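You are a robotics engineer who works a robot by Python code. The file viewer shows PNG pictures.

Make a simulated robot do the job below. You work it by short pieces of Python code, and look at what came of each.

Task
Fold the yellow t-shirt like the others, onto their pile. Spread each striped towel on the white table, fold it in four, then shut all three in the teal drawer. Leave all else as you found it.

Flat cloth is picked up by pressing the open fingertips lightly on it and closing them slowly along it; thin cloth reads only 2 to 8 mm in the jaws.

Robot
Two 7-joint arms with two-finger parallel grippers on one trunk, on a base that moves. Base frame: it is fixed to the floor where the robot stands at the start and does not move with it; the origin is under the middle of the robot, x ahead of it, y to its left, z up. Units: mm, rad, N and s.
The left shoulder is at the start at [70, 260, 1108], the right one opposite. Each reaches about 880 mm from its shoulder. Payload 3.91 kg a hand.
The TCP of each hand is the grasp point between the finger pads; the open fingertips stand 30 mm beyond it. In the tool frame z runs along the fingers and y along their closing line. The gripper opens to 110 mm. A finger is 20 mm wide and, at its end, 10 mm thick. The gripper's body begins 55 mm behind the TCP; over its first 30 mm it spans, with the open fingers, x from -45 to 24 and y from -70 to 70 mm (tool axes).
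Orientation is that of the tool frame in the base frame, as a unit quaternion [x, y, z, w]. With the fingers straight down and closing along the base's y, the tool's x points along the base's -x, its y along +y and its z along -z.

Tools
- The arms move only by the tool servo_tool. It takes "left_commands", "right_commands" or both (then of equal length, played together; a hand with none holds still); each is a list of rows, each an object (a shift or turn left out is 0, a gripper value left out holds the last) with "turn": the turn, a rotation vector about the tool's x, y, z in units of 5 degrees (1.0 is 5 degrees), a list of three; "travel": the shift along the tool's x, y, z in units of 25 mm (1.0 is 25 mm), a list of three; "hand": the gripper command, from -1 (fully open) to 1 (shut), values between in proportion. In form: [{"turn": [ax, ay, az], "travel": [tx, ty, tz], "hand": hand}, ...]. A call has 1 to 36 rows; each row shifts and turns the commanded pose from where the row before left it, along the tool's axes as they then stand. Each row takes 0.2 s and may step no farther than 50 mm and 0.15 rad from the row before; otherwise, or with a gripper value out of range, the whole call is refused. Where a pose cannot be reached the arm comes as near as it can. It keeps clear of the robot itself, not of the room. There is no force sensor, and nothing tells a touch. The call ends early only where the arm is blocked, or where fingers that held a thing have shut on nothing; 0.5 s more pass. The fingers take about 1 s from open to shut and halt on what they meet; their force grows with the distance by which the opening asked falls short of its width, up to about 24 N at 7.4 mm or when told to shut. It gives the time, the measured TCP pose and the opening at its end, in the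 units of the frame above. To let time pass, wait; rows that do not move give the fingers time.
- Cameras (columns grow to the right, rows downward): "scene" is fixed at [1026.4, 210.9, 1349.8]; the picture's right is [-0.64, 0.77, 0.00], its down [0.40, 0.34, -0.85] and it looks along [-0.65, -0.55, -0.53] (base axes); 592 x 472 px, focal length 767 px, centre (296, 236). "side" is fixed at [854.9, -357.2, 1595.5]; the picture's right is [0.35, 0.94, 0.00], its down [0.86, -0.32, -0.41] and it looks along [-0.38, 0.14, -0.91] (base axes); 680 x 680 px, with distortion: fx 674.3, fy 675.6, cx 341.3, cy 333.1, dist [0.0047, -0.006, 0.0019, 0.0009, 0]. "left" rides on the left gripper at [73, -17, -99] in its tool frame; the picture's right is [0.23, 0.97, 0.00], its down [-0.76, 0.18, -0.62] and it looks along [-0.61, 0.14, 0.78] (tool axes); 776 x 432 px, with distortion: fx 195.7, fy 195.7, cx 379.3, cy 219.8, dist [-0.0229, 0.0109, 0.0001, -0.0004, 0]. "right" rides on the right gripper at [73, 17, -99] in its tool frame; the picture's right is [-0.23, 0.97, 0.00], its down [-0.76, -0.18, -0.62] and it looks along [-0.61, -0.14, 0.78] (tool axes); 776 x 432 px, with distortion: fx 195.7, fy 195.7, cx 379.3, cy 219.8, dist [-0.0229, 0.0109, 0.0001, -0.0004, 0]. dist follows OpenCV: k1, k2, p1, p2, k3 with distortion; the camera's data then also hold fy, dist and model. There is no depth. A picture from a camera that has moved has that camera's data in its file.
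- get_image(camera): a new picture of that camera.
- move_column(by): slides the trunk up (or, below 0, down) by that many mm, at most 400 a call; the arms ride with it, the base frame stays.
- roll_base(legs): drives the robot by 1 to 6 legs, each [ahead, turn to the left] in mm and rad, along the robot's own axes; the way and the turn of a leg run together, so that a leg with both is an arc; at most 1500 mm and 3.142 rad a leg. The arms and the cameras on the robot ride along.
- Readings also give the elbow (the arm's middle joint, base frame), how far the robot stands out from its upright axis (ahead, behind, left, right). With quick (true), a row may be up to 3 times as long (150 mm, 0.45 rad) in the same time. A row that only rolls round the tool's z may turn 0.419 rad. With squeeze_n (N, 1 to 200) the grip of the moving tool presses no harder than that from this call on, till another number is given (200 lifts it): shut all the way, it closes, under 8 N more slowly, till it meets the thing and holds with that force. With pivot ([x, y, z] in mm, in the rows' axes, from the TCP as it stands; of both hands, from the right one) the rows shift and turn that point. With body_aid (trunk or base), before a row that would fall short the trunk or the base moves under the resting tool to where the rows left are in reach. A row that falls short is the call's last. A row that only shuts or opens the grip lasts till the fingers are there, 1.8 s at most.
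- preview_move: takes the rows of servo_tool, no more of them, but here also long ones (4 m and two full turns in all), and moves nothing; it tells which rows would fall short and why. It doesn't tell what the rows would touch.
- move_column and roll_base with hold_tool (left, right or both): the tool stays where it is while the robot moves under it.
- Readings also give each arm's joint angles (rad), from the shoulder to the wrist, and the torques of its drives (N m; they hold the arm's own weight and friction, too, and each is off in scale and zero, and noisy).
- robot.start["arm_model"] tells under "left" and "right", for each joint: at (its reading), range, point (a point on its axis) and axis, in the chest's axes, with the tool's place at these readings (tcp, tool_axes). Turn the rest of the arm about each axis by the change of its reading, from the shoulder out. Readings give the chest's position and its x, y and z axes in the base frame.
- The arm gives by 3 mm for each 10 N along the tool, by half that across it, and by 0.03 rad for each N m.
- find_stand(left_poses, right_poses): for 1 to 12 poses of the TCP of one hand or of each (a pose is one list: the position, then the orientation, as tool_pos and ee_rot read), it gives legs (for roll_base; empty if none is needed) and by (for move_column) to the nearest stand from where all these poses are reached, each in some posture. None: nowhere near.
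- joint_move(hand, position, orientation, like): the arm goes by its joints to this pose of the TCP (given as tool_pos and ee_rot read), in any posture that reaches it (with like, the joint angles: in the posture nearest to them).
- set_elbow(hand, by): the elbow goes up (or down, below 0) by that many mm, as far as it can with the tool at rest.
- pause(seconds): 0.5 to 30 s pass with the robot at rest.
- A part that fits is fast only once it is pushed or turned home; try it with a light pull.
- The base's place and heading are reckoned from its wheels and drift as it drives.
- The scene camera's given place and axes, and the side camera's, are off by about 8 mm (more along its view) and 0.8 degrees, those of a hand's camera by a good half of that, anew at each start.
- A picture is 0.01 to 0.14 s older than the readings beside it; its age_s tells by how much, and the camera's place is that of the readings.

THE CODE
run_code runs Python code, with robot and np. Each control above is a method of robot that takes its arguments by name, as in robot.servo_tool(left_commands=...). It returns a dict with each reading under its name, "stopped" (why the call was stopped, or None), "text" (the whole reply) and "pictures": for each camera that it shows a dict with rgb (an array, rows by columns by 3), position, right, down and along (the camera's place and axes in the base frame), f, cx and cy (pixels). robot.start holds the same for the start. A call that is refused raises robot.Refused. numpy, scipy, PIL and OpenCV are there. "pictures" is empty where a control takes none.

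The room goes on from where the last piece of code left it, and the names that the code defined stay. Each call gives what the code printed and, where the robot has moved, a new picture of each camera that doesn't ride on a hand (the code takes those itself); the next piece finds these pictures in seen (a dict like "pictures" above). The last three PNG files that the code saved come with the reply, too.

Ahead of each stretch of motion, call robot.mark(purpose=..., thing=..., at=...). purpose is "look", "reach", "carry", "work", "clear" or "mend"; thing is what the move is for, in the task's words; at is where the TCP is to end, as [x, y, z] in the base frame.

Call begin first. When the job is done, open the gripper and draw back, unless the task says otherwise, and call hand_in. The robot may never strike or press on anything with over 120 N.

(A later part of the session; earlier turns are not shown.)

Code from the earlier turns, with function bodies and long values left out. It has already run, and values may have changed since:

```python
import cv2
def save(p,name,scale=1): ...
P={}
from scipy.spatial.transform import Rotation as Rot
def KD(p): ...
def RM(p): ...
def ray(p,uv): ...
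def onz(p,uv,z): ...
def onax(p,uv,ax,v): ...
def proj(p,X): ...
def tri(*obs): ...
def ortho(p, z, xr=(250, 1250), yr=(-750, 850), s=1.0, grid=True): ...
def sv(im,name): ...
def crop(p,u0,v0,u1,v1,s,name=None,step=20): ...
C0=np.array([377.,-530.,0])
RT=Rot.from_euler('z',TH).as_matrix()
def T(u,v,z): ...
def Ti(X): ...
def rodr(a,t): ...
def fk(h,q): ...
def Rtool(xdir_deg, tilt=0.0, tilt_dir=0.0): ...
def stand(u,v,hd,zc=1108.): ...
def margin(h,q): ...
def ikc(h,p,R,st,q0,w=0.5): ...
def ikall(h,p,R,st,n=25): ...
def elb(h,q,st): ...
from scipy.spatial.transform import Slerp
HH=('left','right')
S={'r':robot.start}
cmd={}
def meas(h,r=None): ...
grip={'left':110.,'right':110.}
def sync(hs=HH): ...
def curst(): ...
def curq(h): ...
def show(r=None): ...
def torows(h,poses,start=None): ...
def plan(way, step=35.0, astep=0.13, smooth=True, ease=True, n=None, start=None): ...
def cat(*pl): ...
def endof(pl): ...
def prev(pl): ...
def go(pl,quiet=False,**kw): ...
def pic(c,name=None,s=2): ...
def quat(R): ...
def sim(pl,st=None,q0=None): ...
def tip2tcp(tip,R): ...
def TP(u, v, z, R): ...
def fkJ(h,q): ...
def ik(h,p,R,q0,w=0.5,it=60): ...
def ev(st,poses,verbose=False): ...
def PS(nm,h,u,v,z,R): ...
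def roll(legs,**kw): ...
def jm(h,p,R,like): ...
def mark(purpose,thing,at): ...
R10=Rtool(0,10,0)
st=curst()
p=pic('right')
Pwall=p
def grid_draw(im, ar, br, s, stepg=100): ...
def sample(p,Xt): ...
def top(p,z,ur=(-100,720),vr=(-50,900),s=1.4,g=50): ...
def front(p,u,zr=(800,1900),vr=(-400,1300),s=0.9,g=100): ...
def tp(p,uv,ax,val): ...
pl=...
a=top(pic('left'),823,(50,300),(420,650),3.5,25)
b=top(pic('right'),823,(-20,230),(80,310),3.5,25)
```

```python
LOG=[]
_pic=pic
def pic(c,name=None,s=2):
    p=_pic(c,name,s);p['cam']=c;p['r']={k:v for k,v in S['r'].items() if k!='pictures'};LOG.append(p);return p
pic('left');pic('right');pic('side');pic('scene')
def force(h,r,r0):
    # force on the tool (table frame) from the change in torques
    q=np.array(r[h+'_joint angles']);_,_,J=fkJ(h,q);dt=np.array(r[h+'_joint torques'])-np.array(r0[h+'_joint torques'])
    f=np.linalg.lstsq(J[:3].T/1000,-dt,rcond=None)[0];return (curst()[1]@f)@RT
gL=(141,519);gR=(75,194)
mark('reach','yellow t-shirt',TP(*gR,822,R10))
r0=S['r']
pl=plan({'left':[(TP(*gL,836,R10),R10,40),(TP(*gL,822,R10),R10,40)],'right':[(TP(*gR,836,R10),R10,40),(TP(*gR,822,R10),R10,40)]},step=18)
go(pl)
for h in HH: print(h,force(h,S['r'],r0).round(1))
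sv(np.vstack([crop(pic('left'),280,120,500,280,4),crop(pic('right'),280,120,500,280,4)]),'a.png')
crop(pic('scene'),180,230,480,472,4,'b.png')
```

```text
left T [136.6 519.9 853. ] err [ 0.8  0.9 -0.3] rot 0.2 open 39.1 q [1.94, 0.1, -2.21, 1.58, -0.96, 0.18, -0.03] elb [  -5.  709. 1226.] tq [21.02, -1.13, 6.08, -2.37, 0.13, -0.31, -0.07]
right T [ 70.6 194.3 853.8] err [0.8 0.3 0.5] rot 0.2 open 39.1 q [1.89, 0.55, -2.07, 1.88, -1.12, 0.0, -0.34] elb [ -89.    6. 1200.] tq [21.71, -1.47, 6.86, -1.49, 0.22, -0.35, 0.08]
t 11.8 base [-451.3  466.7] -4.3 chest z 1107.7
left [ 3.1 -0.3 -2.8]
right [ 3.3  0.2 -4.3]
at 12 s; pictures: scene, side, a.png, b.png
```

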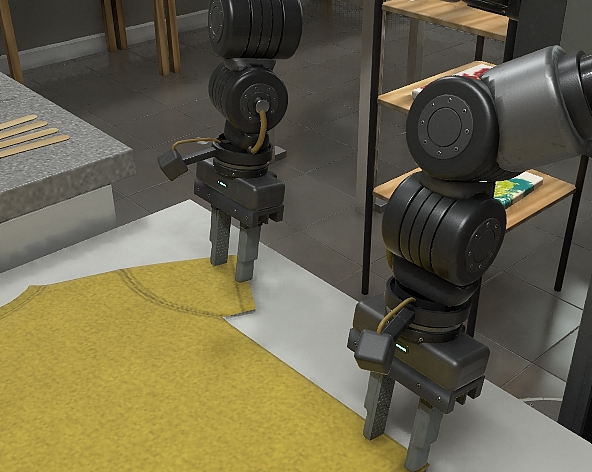

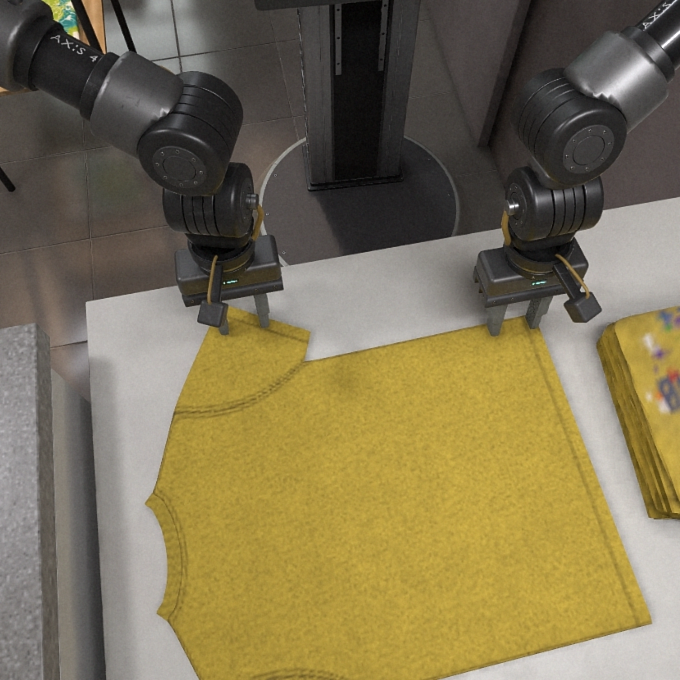

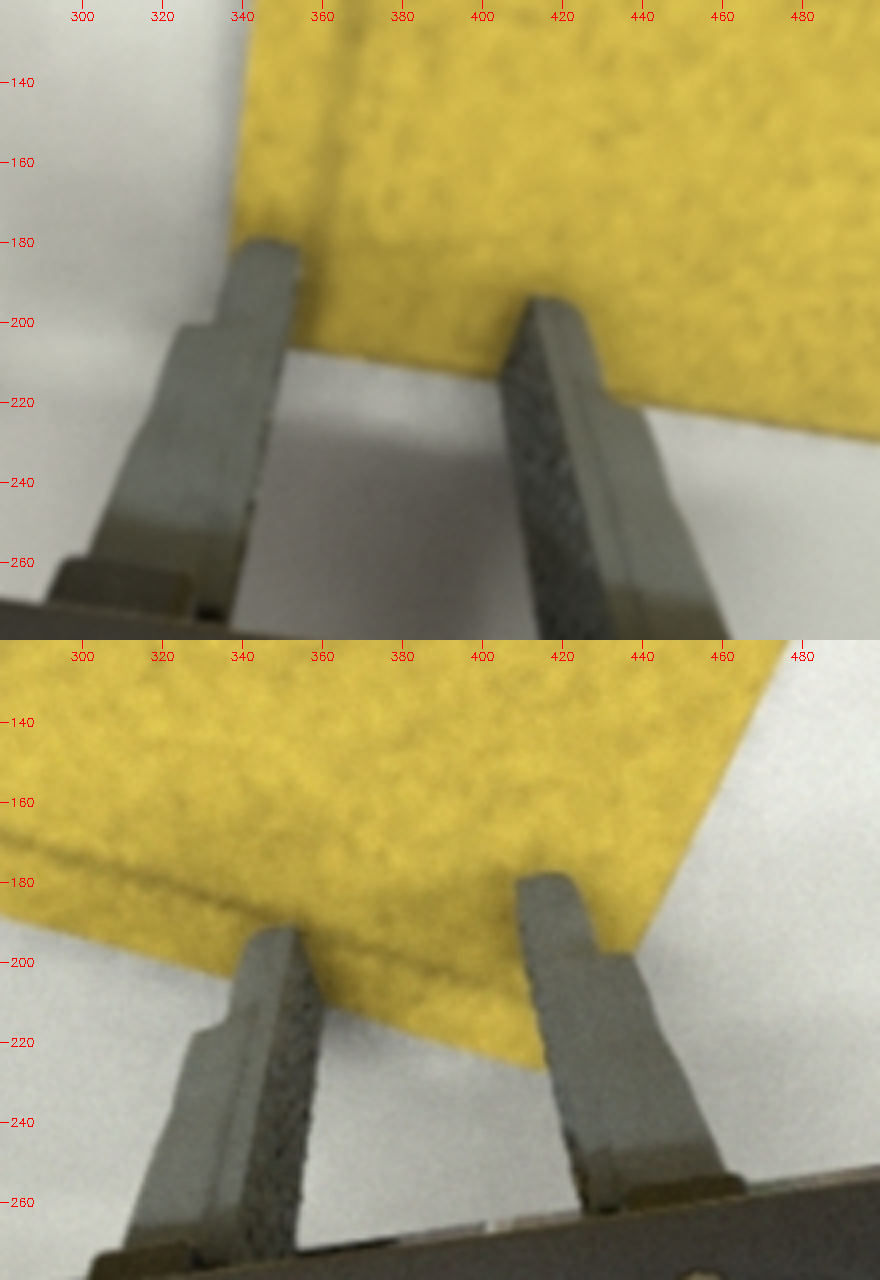

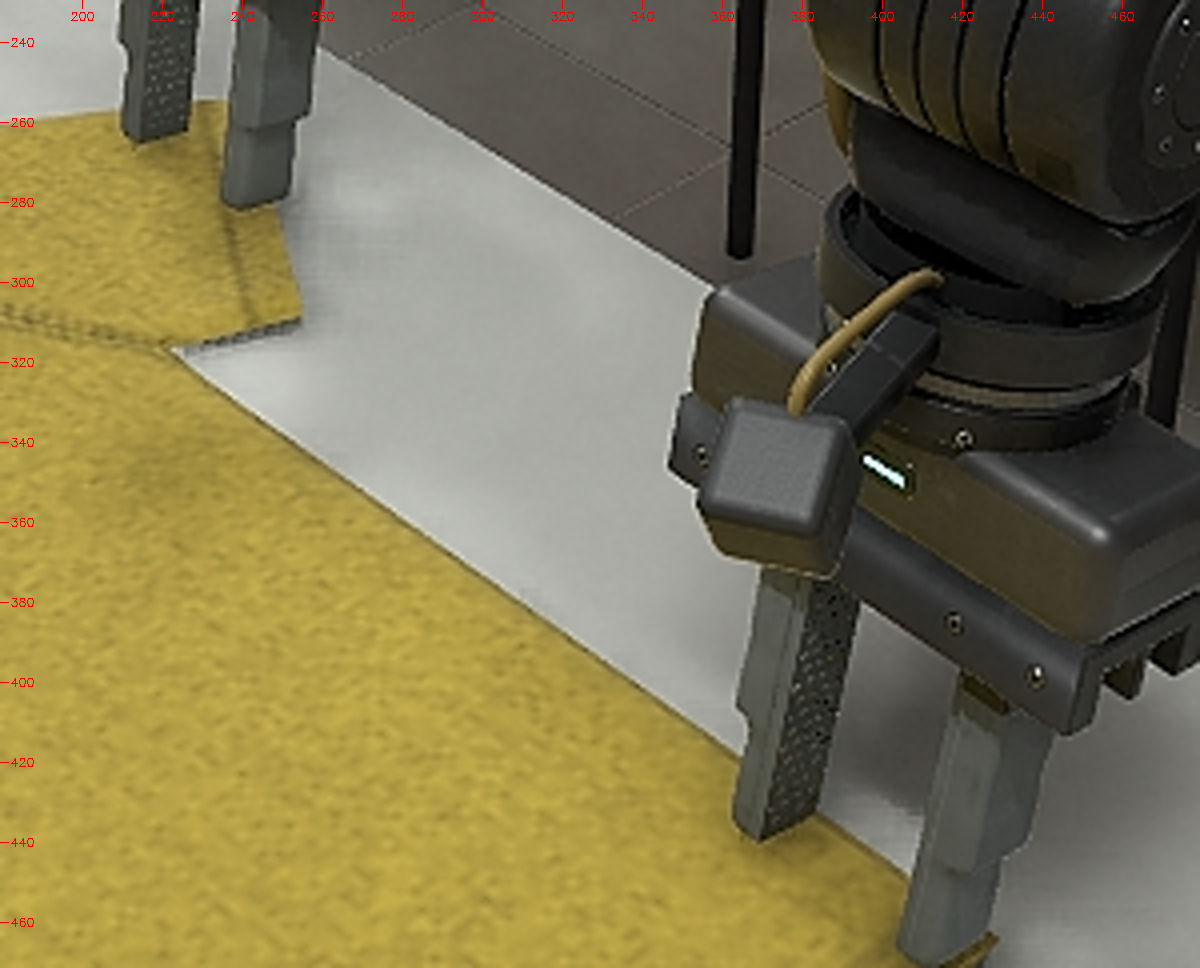

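```python
def zmatch(pa,pb,ur,vr,zs):
    out=[]
    for z in zs:
        a=top(pa,z,ur,vr,2,0).astype(np.float32).mean(2);b=top(pb,z,ur,vr,2,0).astype(np.float32).mean(2)
        a=cv2.GaussianBlur(a,(0,0),1.5)-cv2.GaussianBlur(a,(0,0),8);b=cv2.GaussianBlur(b,(0,0),1.5)-cv2.GaussianBlur(b,(0,0),8)
        out.append(float((a*b).sum()/np.sqrt((a*a).sum()*(b*b).sum())))
    return np.round(out,2)
zs=np.arange(810,830,1.)
print(zs)
print(zmatch(LOG[0],P['left'],(155,195),(380,570),zs));print(zmatch(LOG[1],P['right'],(95,135),(110,330),zs))
r0=S['r']
go(plan({'left':[(TP(*gL,818,R10),R10,40)],'right':[(TP(*gR,818,R10),R10,40)]},n=1))
for h in HH: print(h,force(h,S['r'],r0).round(1))
```

```text
[810. 811. 812. 813. 814. 815. 816. 817. 818. 819. 820. 821. 822. 823. 824. 825. 826. 827. 828. 829.]
[0.52 0.53 0.54 0.56 0.57 0.59 0.61 0.62 0.64 0.66 0.68 0.7  0.72 0.74 0.76 0.78 0.8  0.83 0.85 0.88]
[0.72 0.75 0.77 0.79 0.81 0.83 0.85 0.87 0.89 0.9  0.91 0.92 0.93 0.94 0.94 0.95 0.95 0.94 0.94 0.93]
left T [136.1 519.8 852.5] err [0.3 0.8 3.2] rot 0.2 open 39.1 q [1.93, 0.1, -2.21, 1.57, -0.96, 0.18, -0.03] elb [  -4.  708. 1225.] tq [17.83, -1.91, 5.13, -1.33, 0.11, 0.13, -0.02]
right T [ 70.2 194.3 853.3] err [0.4 0.3 4. ] rot 0.1 open 38.9 q [1.89, 0.55, -2.07, 1.88, -1.12, -0.0, -0.34] elb [ -89.    6. 1199.] tq [17.29, -1.81, 4.52, -0.24, 0.25, -0.06, 0.12]
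t 12.5 base [-451.3  466.7] -4.3 chest z 1108.0
left [1.  0.4 5.7]
right [ 1.2 -0.8  8.8]
at 13 s; pictures: scene, side
```

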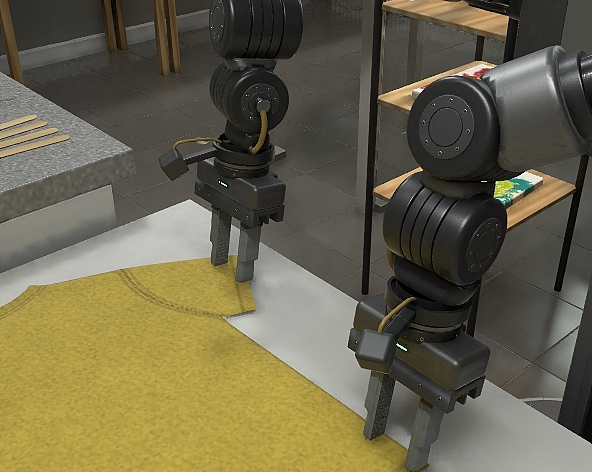

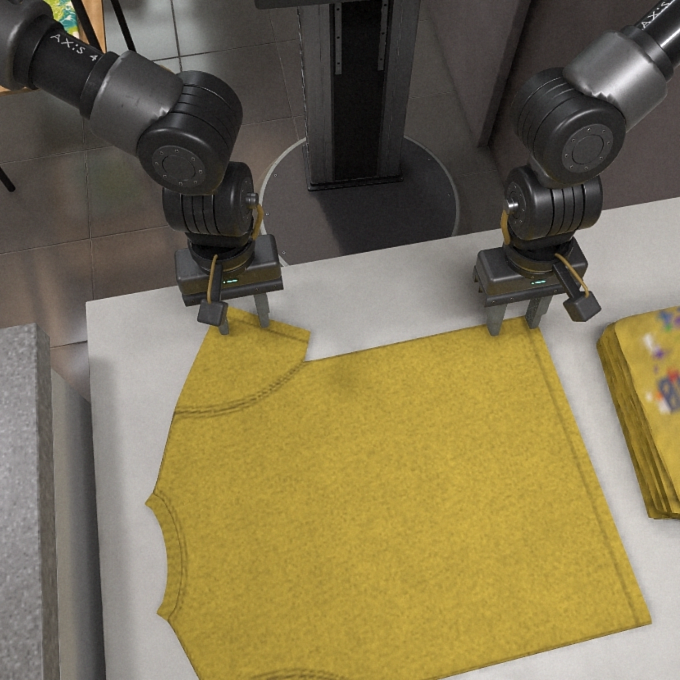

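```python
def pinch(hs,shift={},dg=5.):
    g0=max(grip[h] for h in hs);n=int(np.ceil((g0-14)/dg));pl={}
    for h in hs:
        p,R=cmd[h];sh=RT@np.array(shift.get(h,(0,0,0)),float);L=[]
        for i in range(1,n+1):
            g=grip[h]+(14-grip[h])*i/n;L.append((p+sh*(grip[h]-g)/grip[h],R,g))
        L.append((p+sh*0.9,R,0.));L.append((p+sh*0.9,R,0.));L.append((p+sh*0.9,R,0.));pl[h]=L
    return pl
mark('work','yellow t-shirt',TP(*gR,818,R10))
go(pinch(HH,{'left':(0,-18,0)}))
sv(np.vstack([crop(pic('left'),280,120,500,280,4),crop(pic('right'),280,120,500,280,4)]),'a.png')
crop(pic('scene'),180,230,480,472,4,'b.png')
```

```text
left T [135.7 504.1 852.6] err [-0.1  1.3  3.3] rot 0.2 open 3.9 q [1.92, 0.06, -2.2, 1.54, -0.97, 0.19, -0.02] elb [  -5.  693. 1222.] tq [16.5, -0.98, 5.83, -1.78, 0.48, 0.01, -0.17]
right T [ 69.6 194.8 853.4] err [-0.2  0.8  4.1] rot 0.4 open 4.1 q [1.89, 0.55, -2.07, 1.88, -1.12, -0.0, -0.34] elb [ -90.    5. 1198.] tq [17.86, -1.44, 4.13, -0.99, -0.34, -0.2, 0.1]
t 14.4 base [-451.3  466.7] -4.3 chest z 1107.7
at 17 s; pictures: scene, side, a.png, b.png
```

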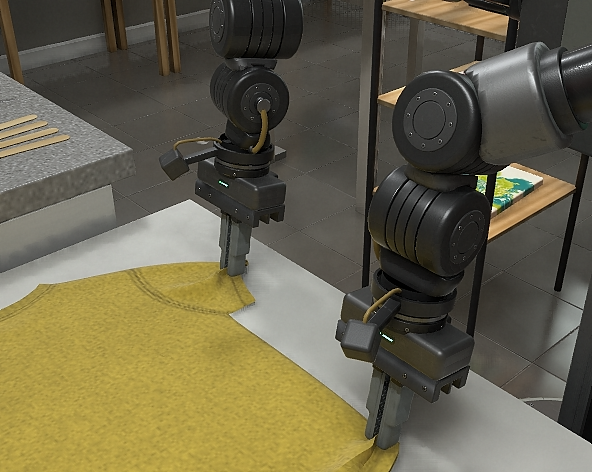

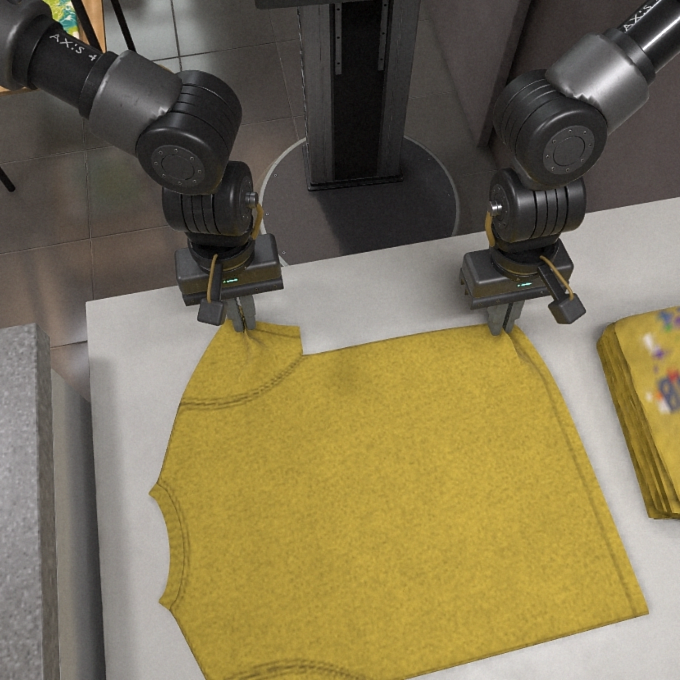

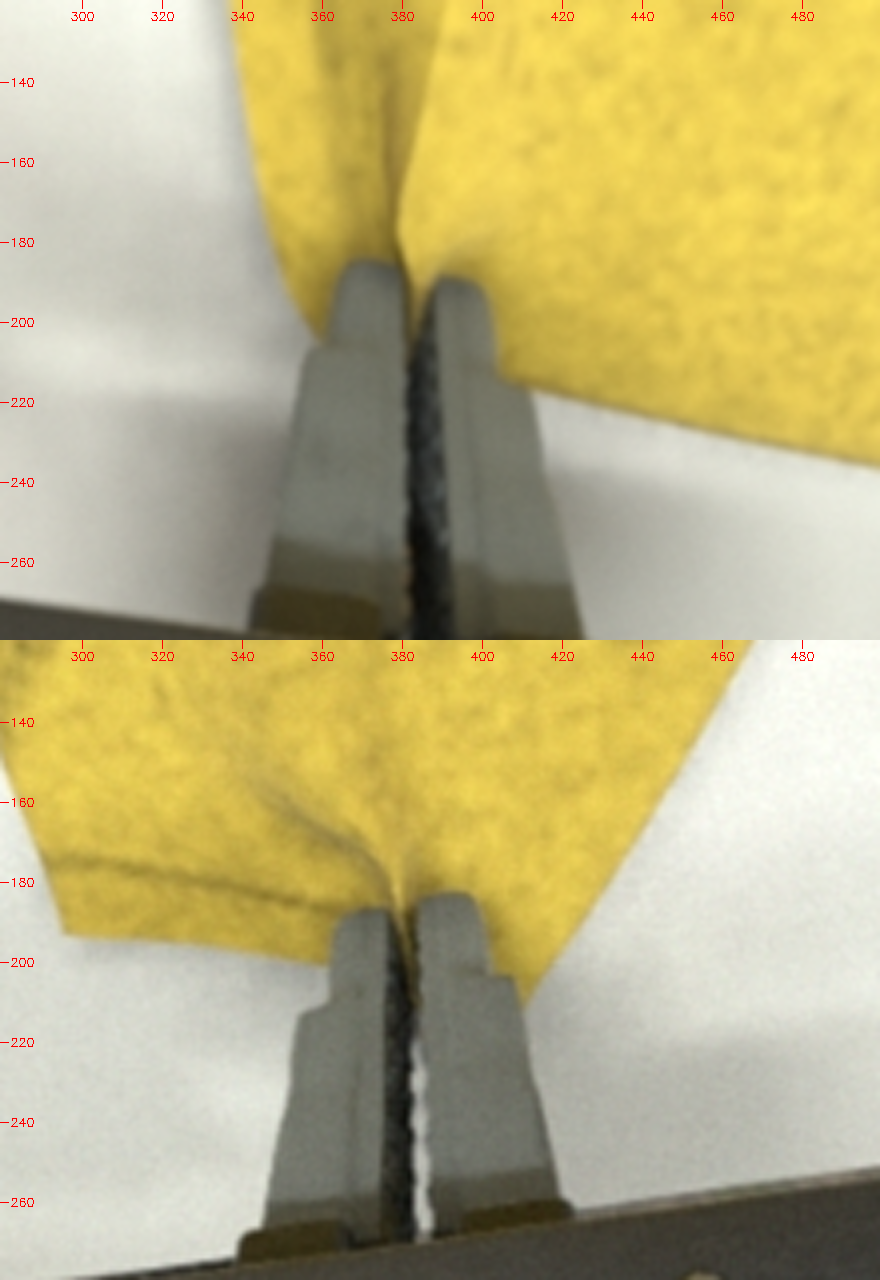

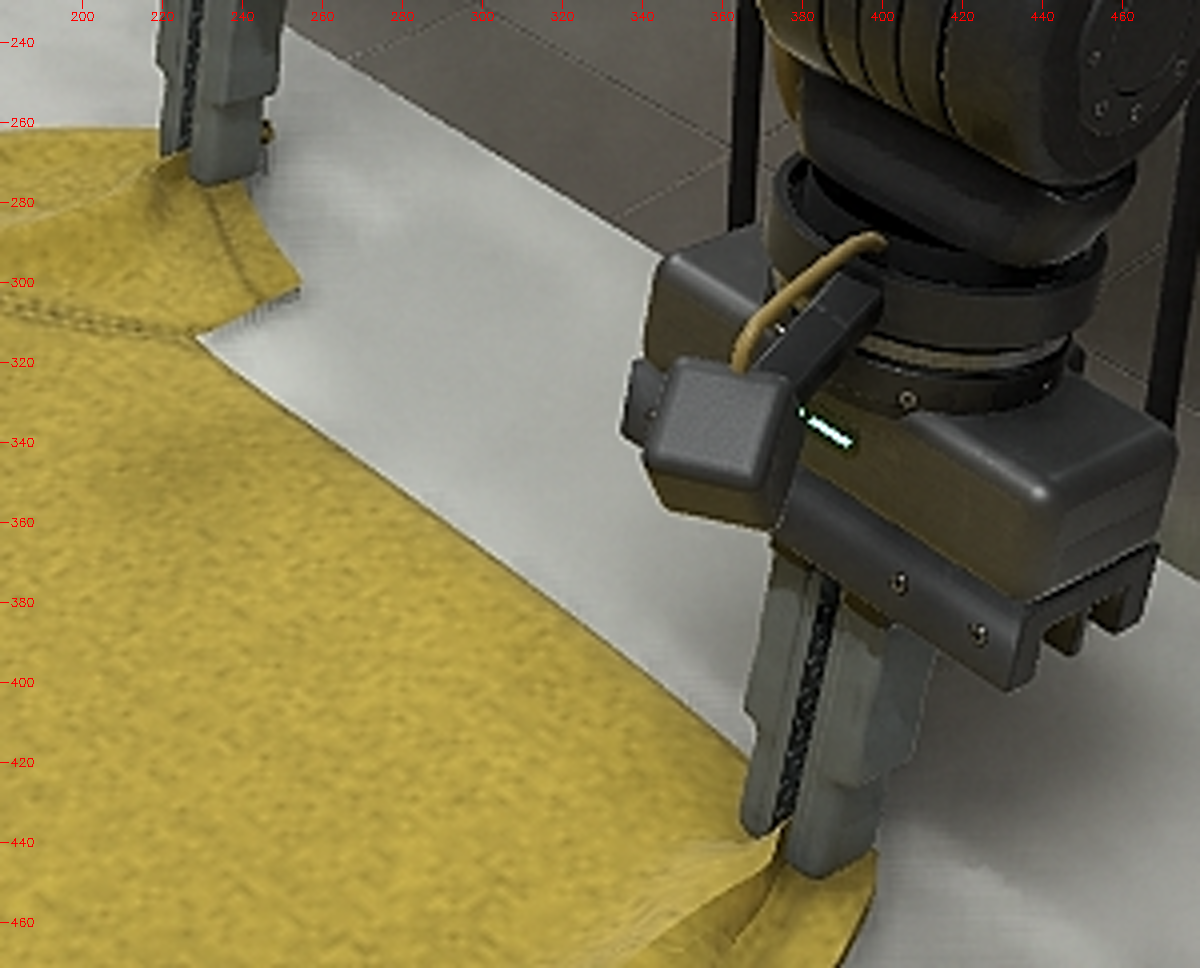

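```python
R5=Rtool(0,5,0)
mark('work','yellow t-shirt',TP(-70,194,845,R5))
pl=plan({'left':[(TP(132,503,836,R10),R10,0),(TP(100,504,843,R10),R10,0),(TP(6,505,845,R5),R5,0)],
         'right':[(TP(66,194,836,R10),R10,0),(TP(32,194,843,R10),R10,0),(TP(-70,194,845,R5),R5,0)]},step=20)
if prev(pl): go(pl)
sv(top(pic('side'),825,(-150,520),(-50,750),1.6),'a.png')
```

```text
preview 9 rows: every row is in reach
left T [  4.  505.2 875.8] err [0.6 0.2 0. ] rot 0.2 open 3.7 q [2.01, 0.11, -2.07, 2.01, -1.02, 0.14, 0.35] elb [ -17.  711. 1258.] tq [17.6, -0.37, 6.55, -2.31, -0.26, -0.17, -0.1]
right T [-72.4 193.8 876. ] err [ 0.2 -0.2  0.2] rot 0.2 open 3.9 q [1.99, 0.64, -2.04, 2.41, -1.19, -0.01, 0.06] elb [-120.  -24. 1227.] tq [17.14, -3.32, 5.6, -0.47, -0.15, -0.12, 0.09]
t 20.5 base [-451.3  466.7] -4.3 chest z 1108.6
at 21 s; pictures: scene, side, a.png
```

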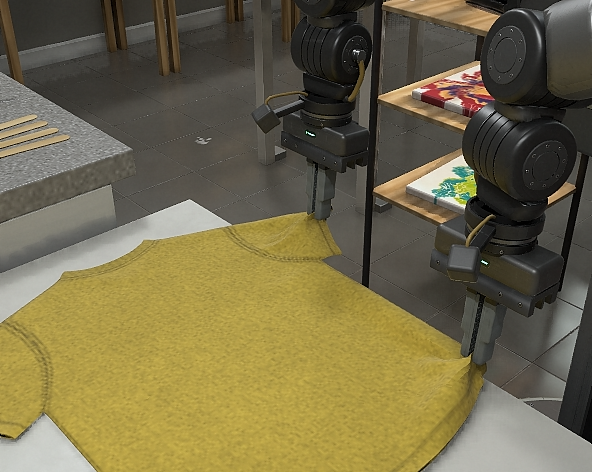

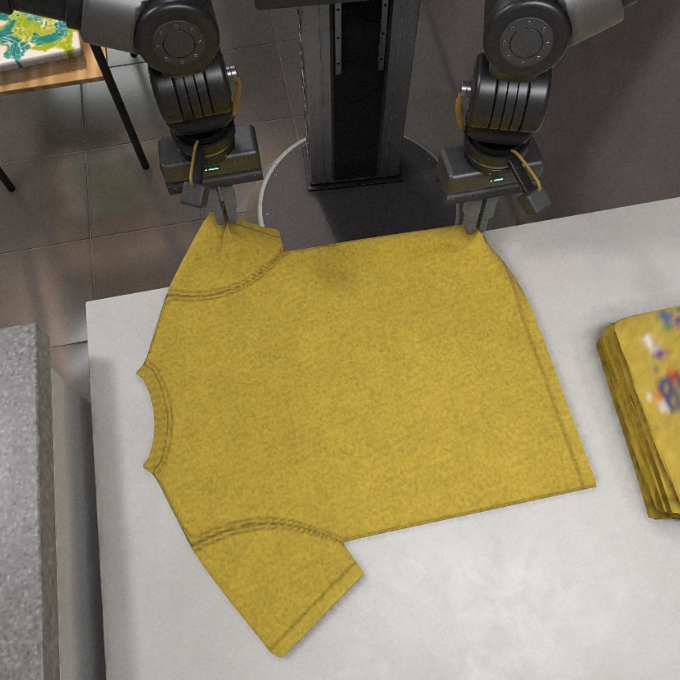

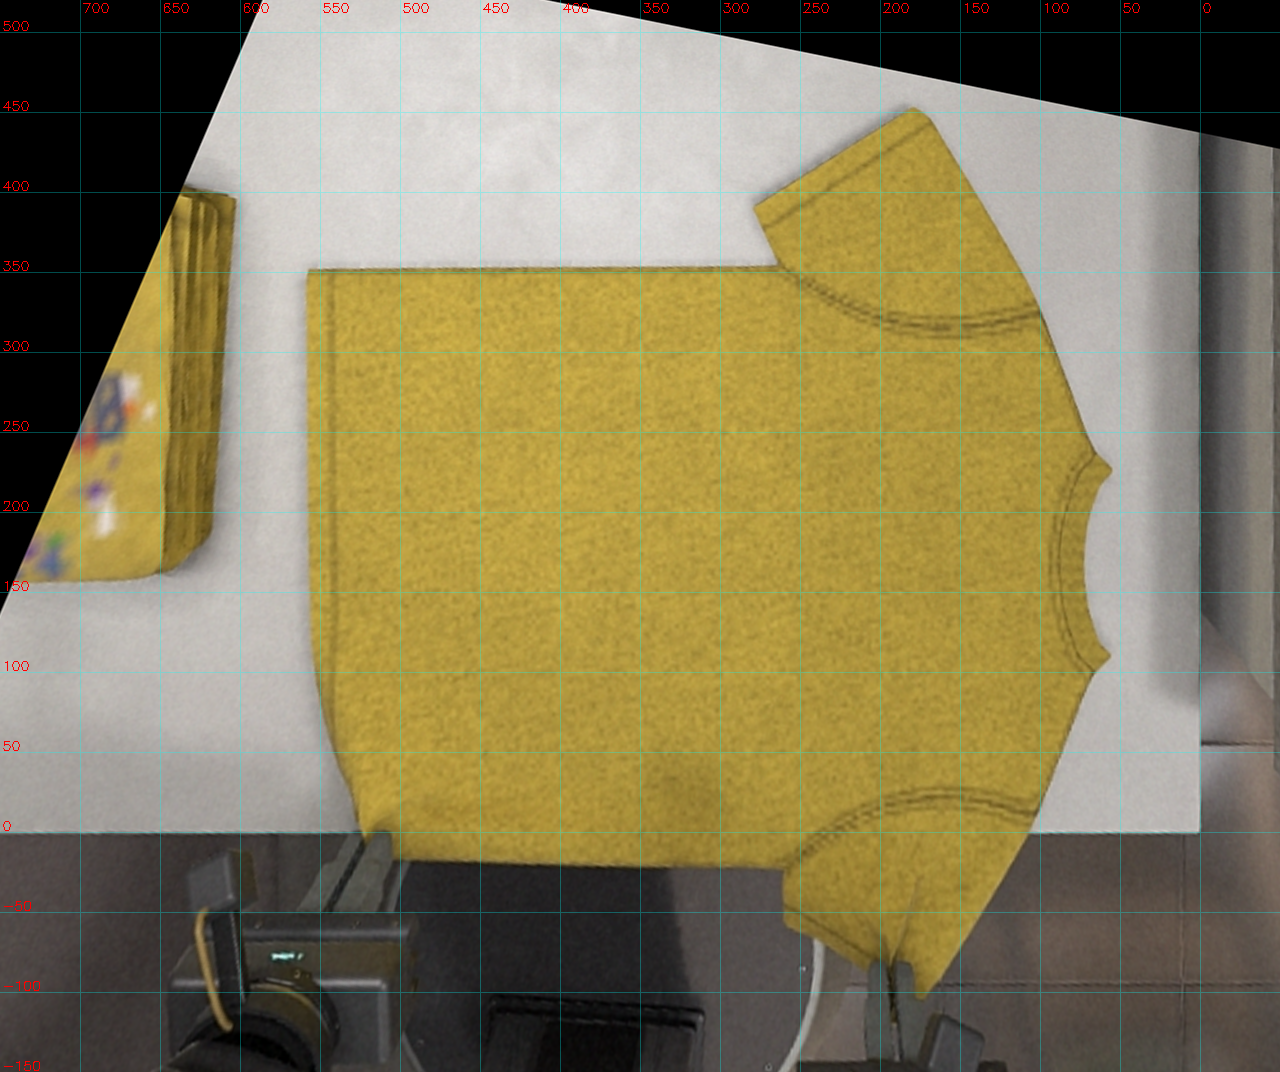

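```python
R0=Rtool(0,0,0)
def arcway(v,u0,u1,z0,z1,hgt,Rs,n=6):
    W=[]
    for i in range(1,n+1):
        a=np.pi*i/n;u=u0+(u1-u0)*(1-np.cos(a))/2;z=z0+(z1-z0)*i/n+hgt*np.sin(a)
        R=Slerp([0,1],Rot.from_matrix(Rs))(i/n).as_matrix()
        W.append((TP(u,v,z,R),R,0))
    return W
Rm=Rtool(0,-5,0)
mark('work','yellow t-shirt',TP(180,194,848,R0))
pl=plan({'left':arcway(505,6,105,845,848,36,[R5,Rtool(0,-15,0)]),'right':arcway(194,-70,180,845,850,90,[R5,Rm])},step=22)
if prev(pl): go(pl)
sv(top(pic('side'),828,(-150,520),(-50,750),1.6),'a.png')
sv(np.vstack([pic('left')['rgb'],pic('right')['rgb']]),'b.png')
save(pic('scene'),'c.png',2)
```

```text
preview 17 rows: every row is in reach
left T [113.8 505.1 879.8] err [1.  0.1 0.2] rot 0.2 open 3.7 q [1.92, -0.03, -2.27, 1.23, -1.07, 0.82, -0.26] elb [  -7.  663. 1219.] tq [21.68, 0.62, 6.15, -3.54, -0.12, 0.01, -0.14]
right T [182.5 194.4 880.8] err [-0.1  0.4  0. ] rot 0.2 open 3.9 q [1.87, 0.14, -2.36, 0.98, -1.16, 0.71, -0.81] elb [ -38.  145. 1200.] tq [26.57, 0.25, 3.68, -3.97, -0.03, -0.3, 0.1]
t 26.5 base [-451.3  466.7] -4.3 chest z 1107.6
at 27 s; pictures: scene, side, a.png, b.png, c.png
```

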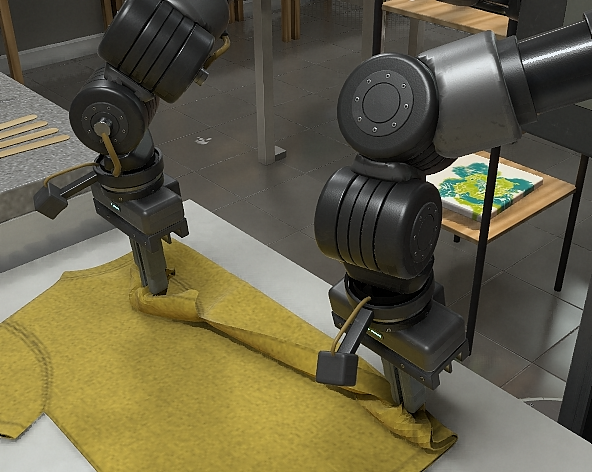

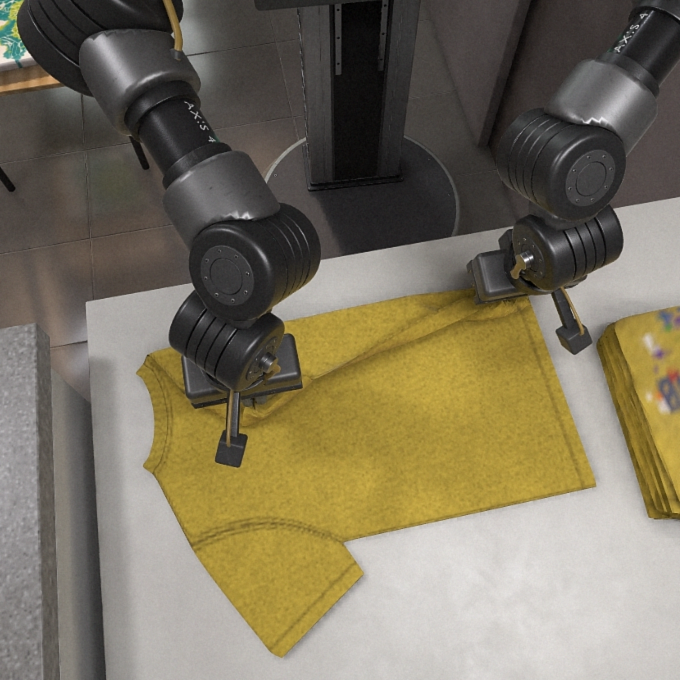

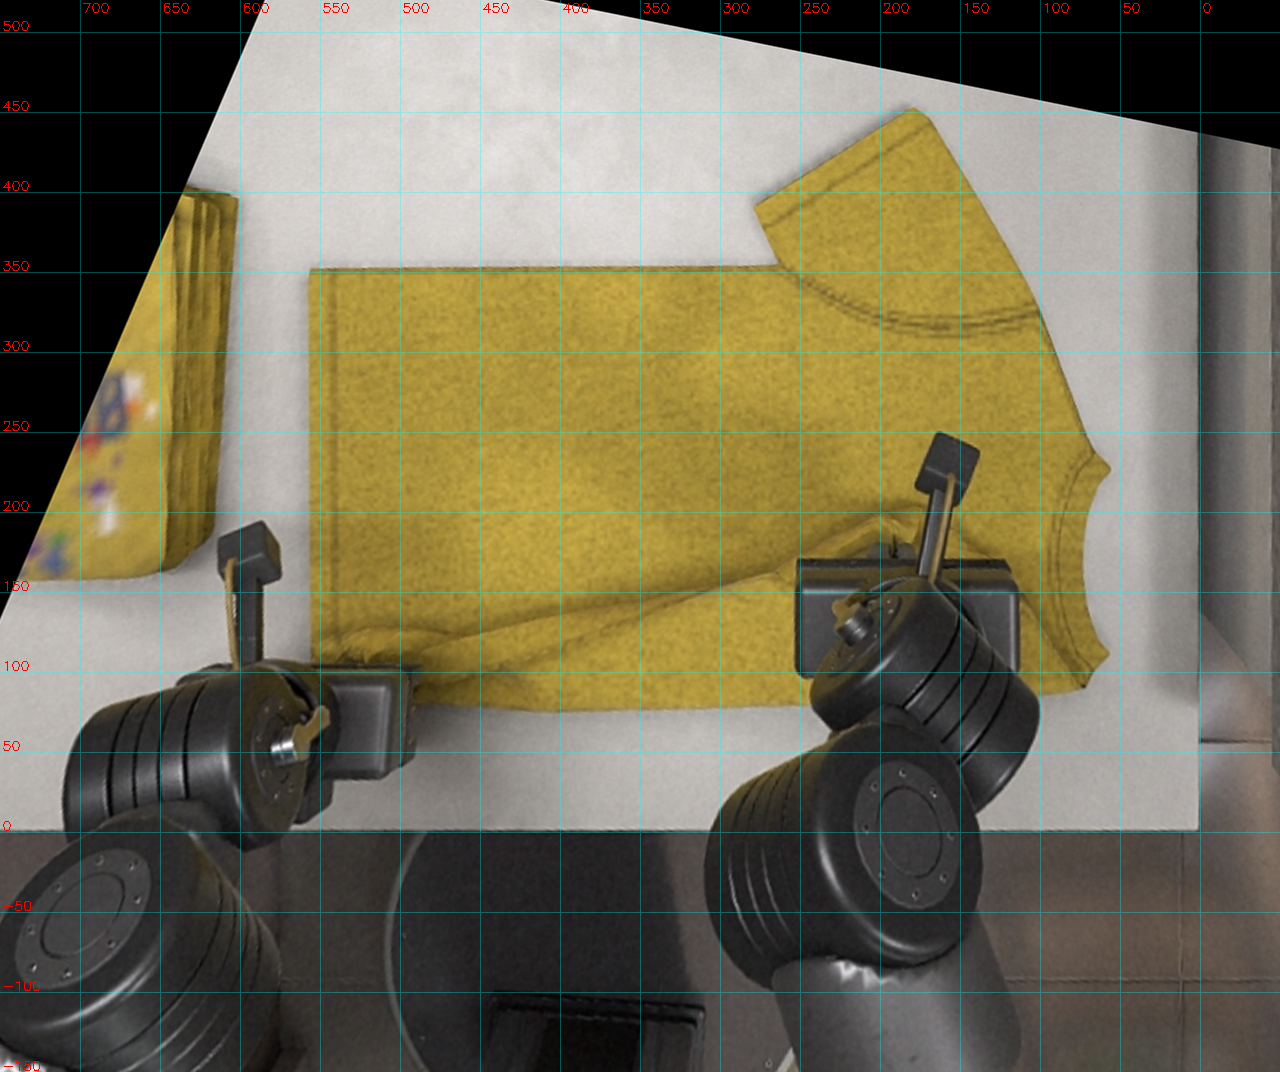

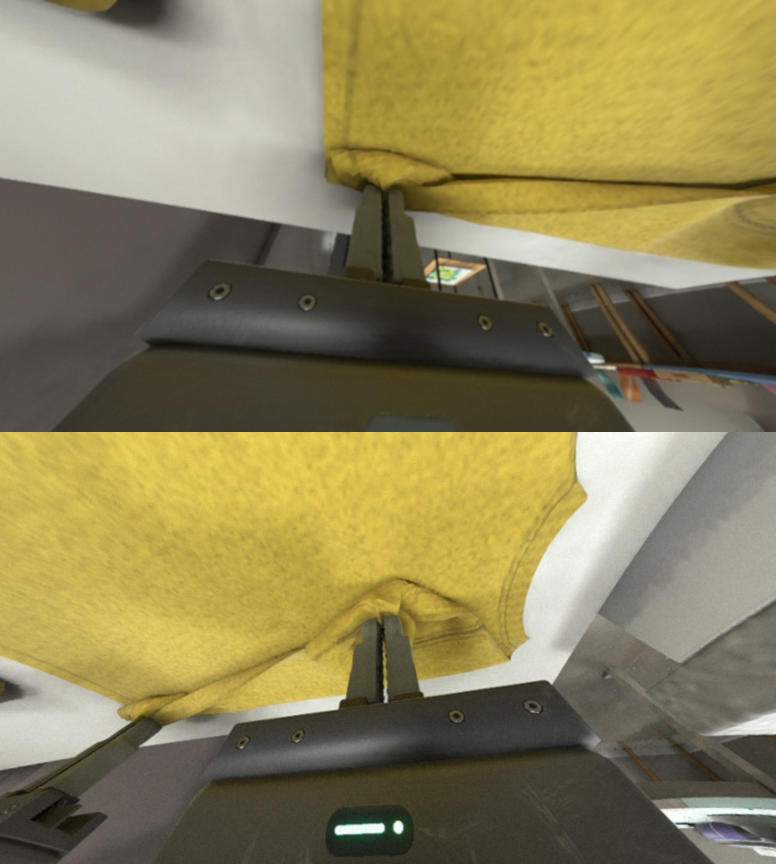

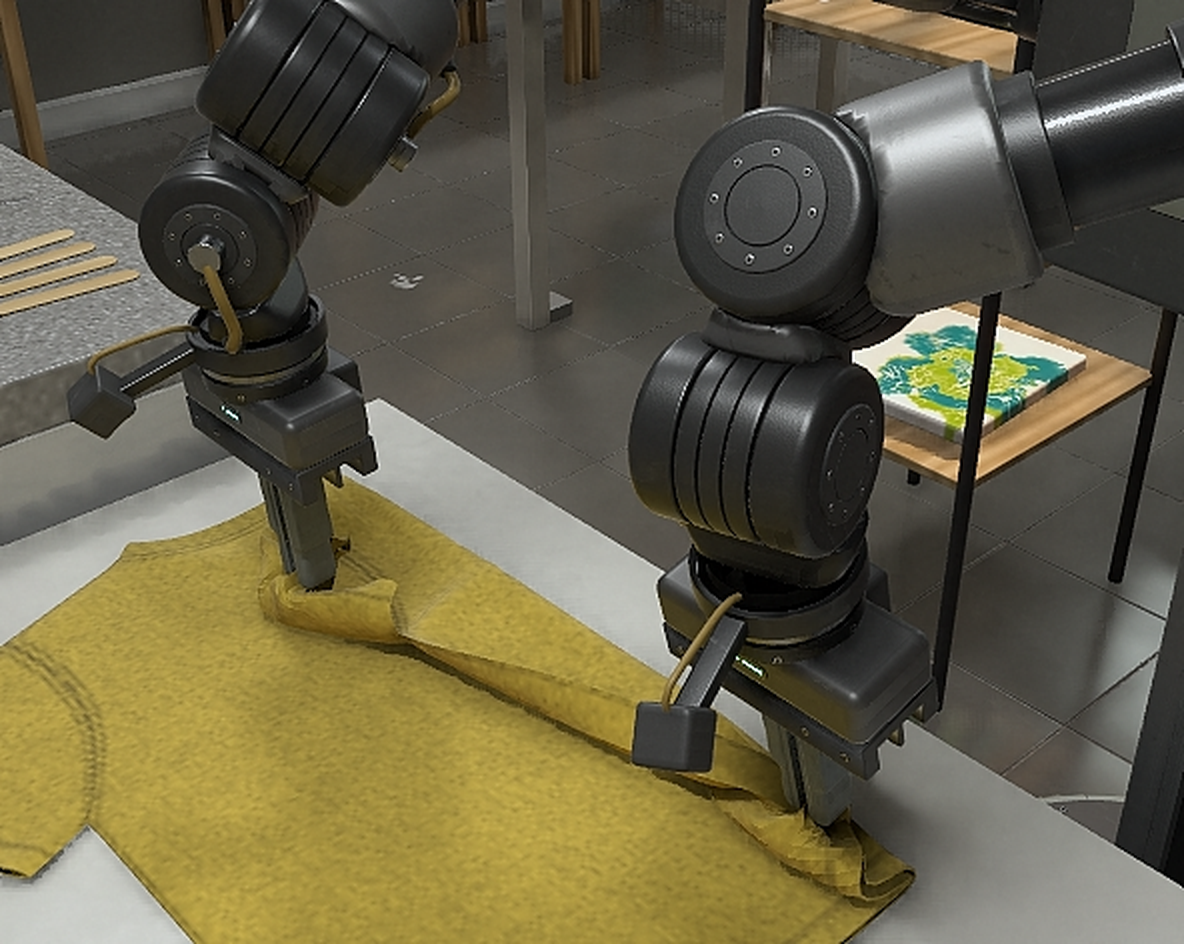

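```python
st=curst()
for tl in (-15,-25,-35,-45,-55):
    R=Rtool(0,tl,0)
    print(tl,ev(st,[PS('L','left',112,505,856,R),PS('R','right',188,194,858,R)]),ev(stand(-320,440,0),[PS('L','left',112,505,856,R),PS('R','right',188,194,858,R)]),ev(stand(-320,440,0,1040),[PS('L','left',112,505,856,R),PS('R','right',188,194,858,R)]))
crop(P['scene'],100,220,480,472,4,'a.png')
```

```text
-15 [  0.32 -39.14] [0.41 0.3 ] [0.41 0.27]
-25 [  0.04 -94.86] [0.41 0.21] [0.41 0.14]
-35 [ -39.4  -149.41] [0.37 0.02] [  0.37 -12.11]
-45 [ -76.01 -179.24] [  0.22 -37.91] [  0.18 -49.64]
-55 [ -33.57 -204.17] [-10.17 -75.51] [ -7.88 -85.78]
at 27 s; pictures: a.png
```

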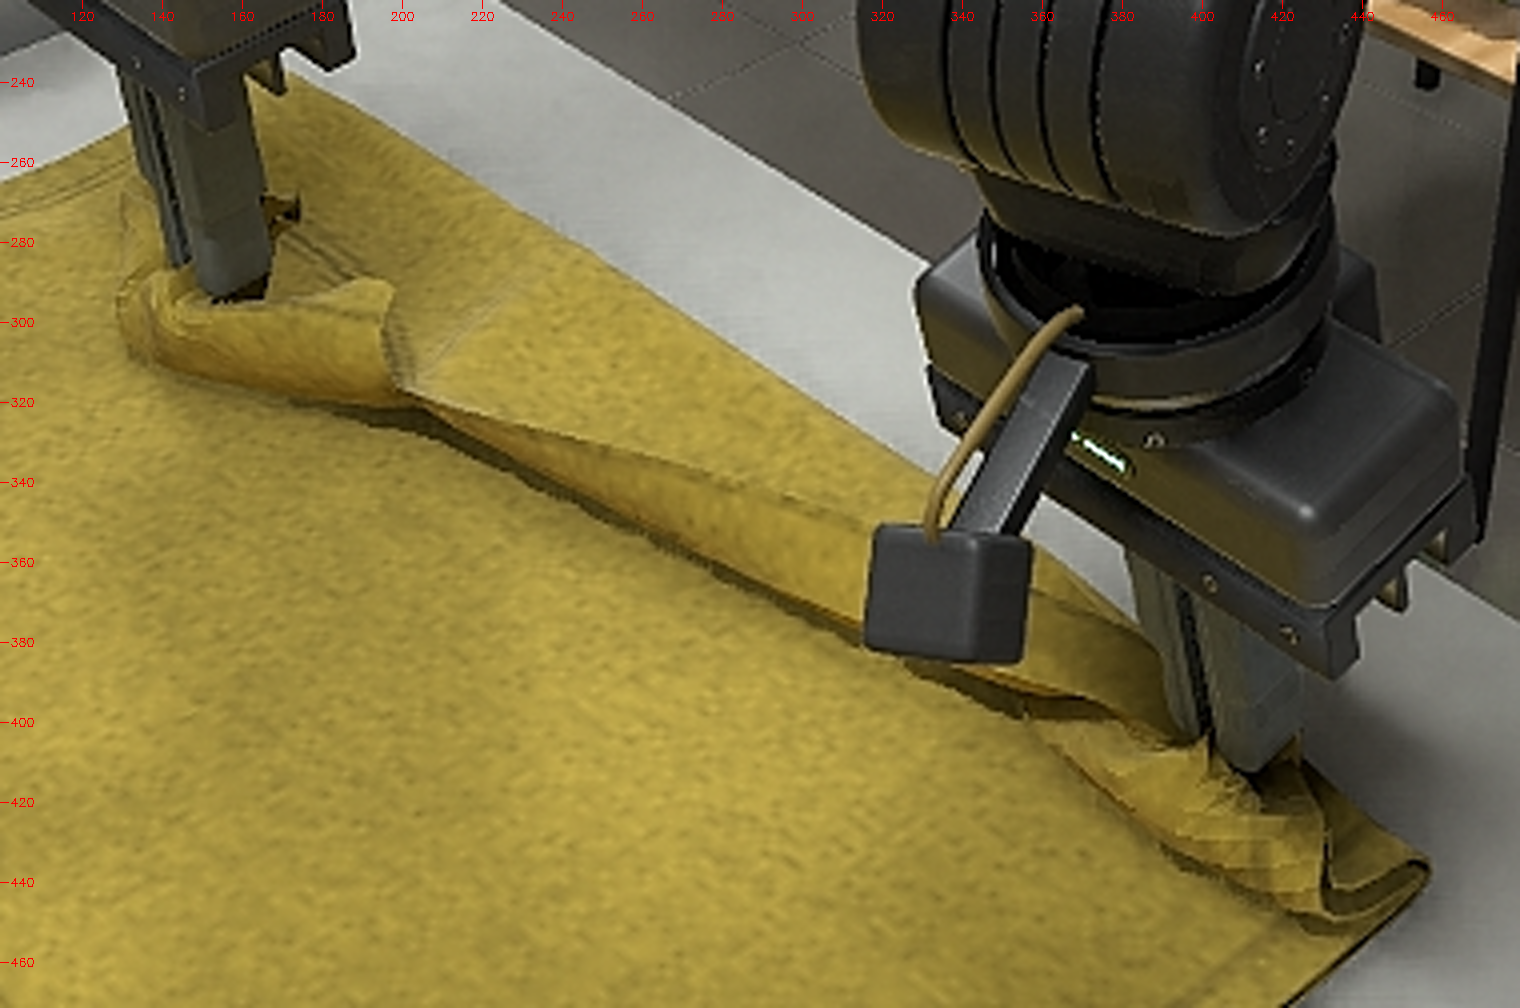

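```python
mark('clear','yellow t-shirt',TP(235,194,930,R10))
a=plan({'left':[(None,None,13)],'right':[(None,None,13)]},n=2)
Rl=Rtool(0,-8,0)
b=plan({'left':[(TP(135,505,850,Rl),Rl,14),(TP(160,510,880,R0),R0,30),(TP(170,520,950,R5),R5,40)],
        'right':[(TP(208,194,852,R0),R0,14),(TP(232,194,882,R10),R10,30),(TP(240,194,950,Rtool(0,15,0)),Rtool(0,15,0),40)]},step=25,start=endof(a))
pl=cat(a,b)
if prev(pl): go(pl)
sv(top(pic('side'),828,(-50,520),(-50,750),1.6),'a.png')
sv(np.vstack([pic('left')['rgb'],pic('right')['rgb']]),'b.png')
crop(pic('scene'),100,220,480,472,4,'c.png')
```

```text
preview 9 rows: every row is in reach
left T [168.9 520.9 980.7] err [ 1.5  0.9 -0.1] rot 0.1 open 38.9 q [2.11, 0.05, -2.19, 1.3, -1.12, 0.59, -0.26] elb [ -32.  690. 1287.] tq [20.9, -0.18, 5.55, -4.14, -0.01, -0.27, -0.17]
right T [232.3 194.3 981.6] err [0.1 0.3 0. ] rot 0.2 open 41.2 q [2.01, 0.26, -2.15, 1.11, -1.14, 0.4, -0.76] elb [ -64.  105. 1252.] tq [25.07, -1.59, 4.96, -3.83, 0.4, -0.31, 0.1]
t 29.6 base [-451.3  466.7] -4.3 chest z 1108.3
at 30 s; pictures: scene, side, a.png, b.png, c.png
```

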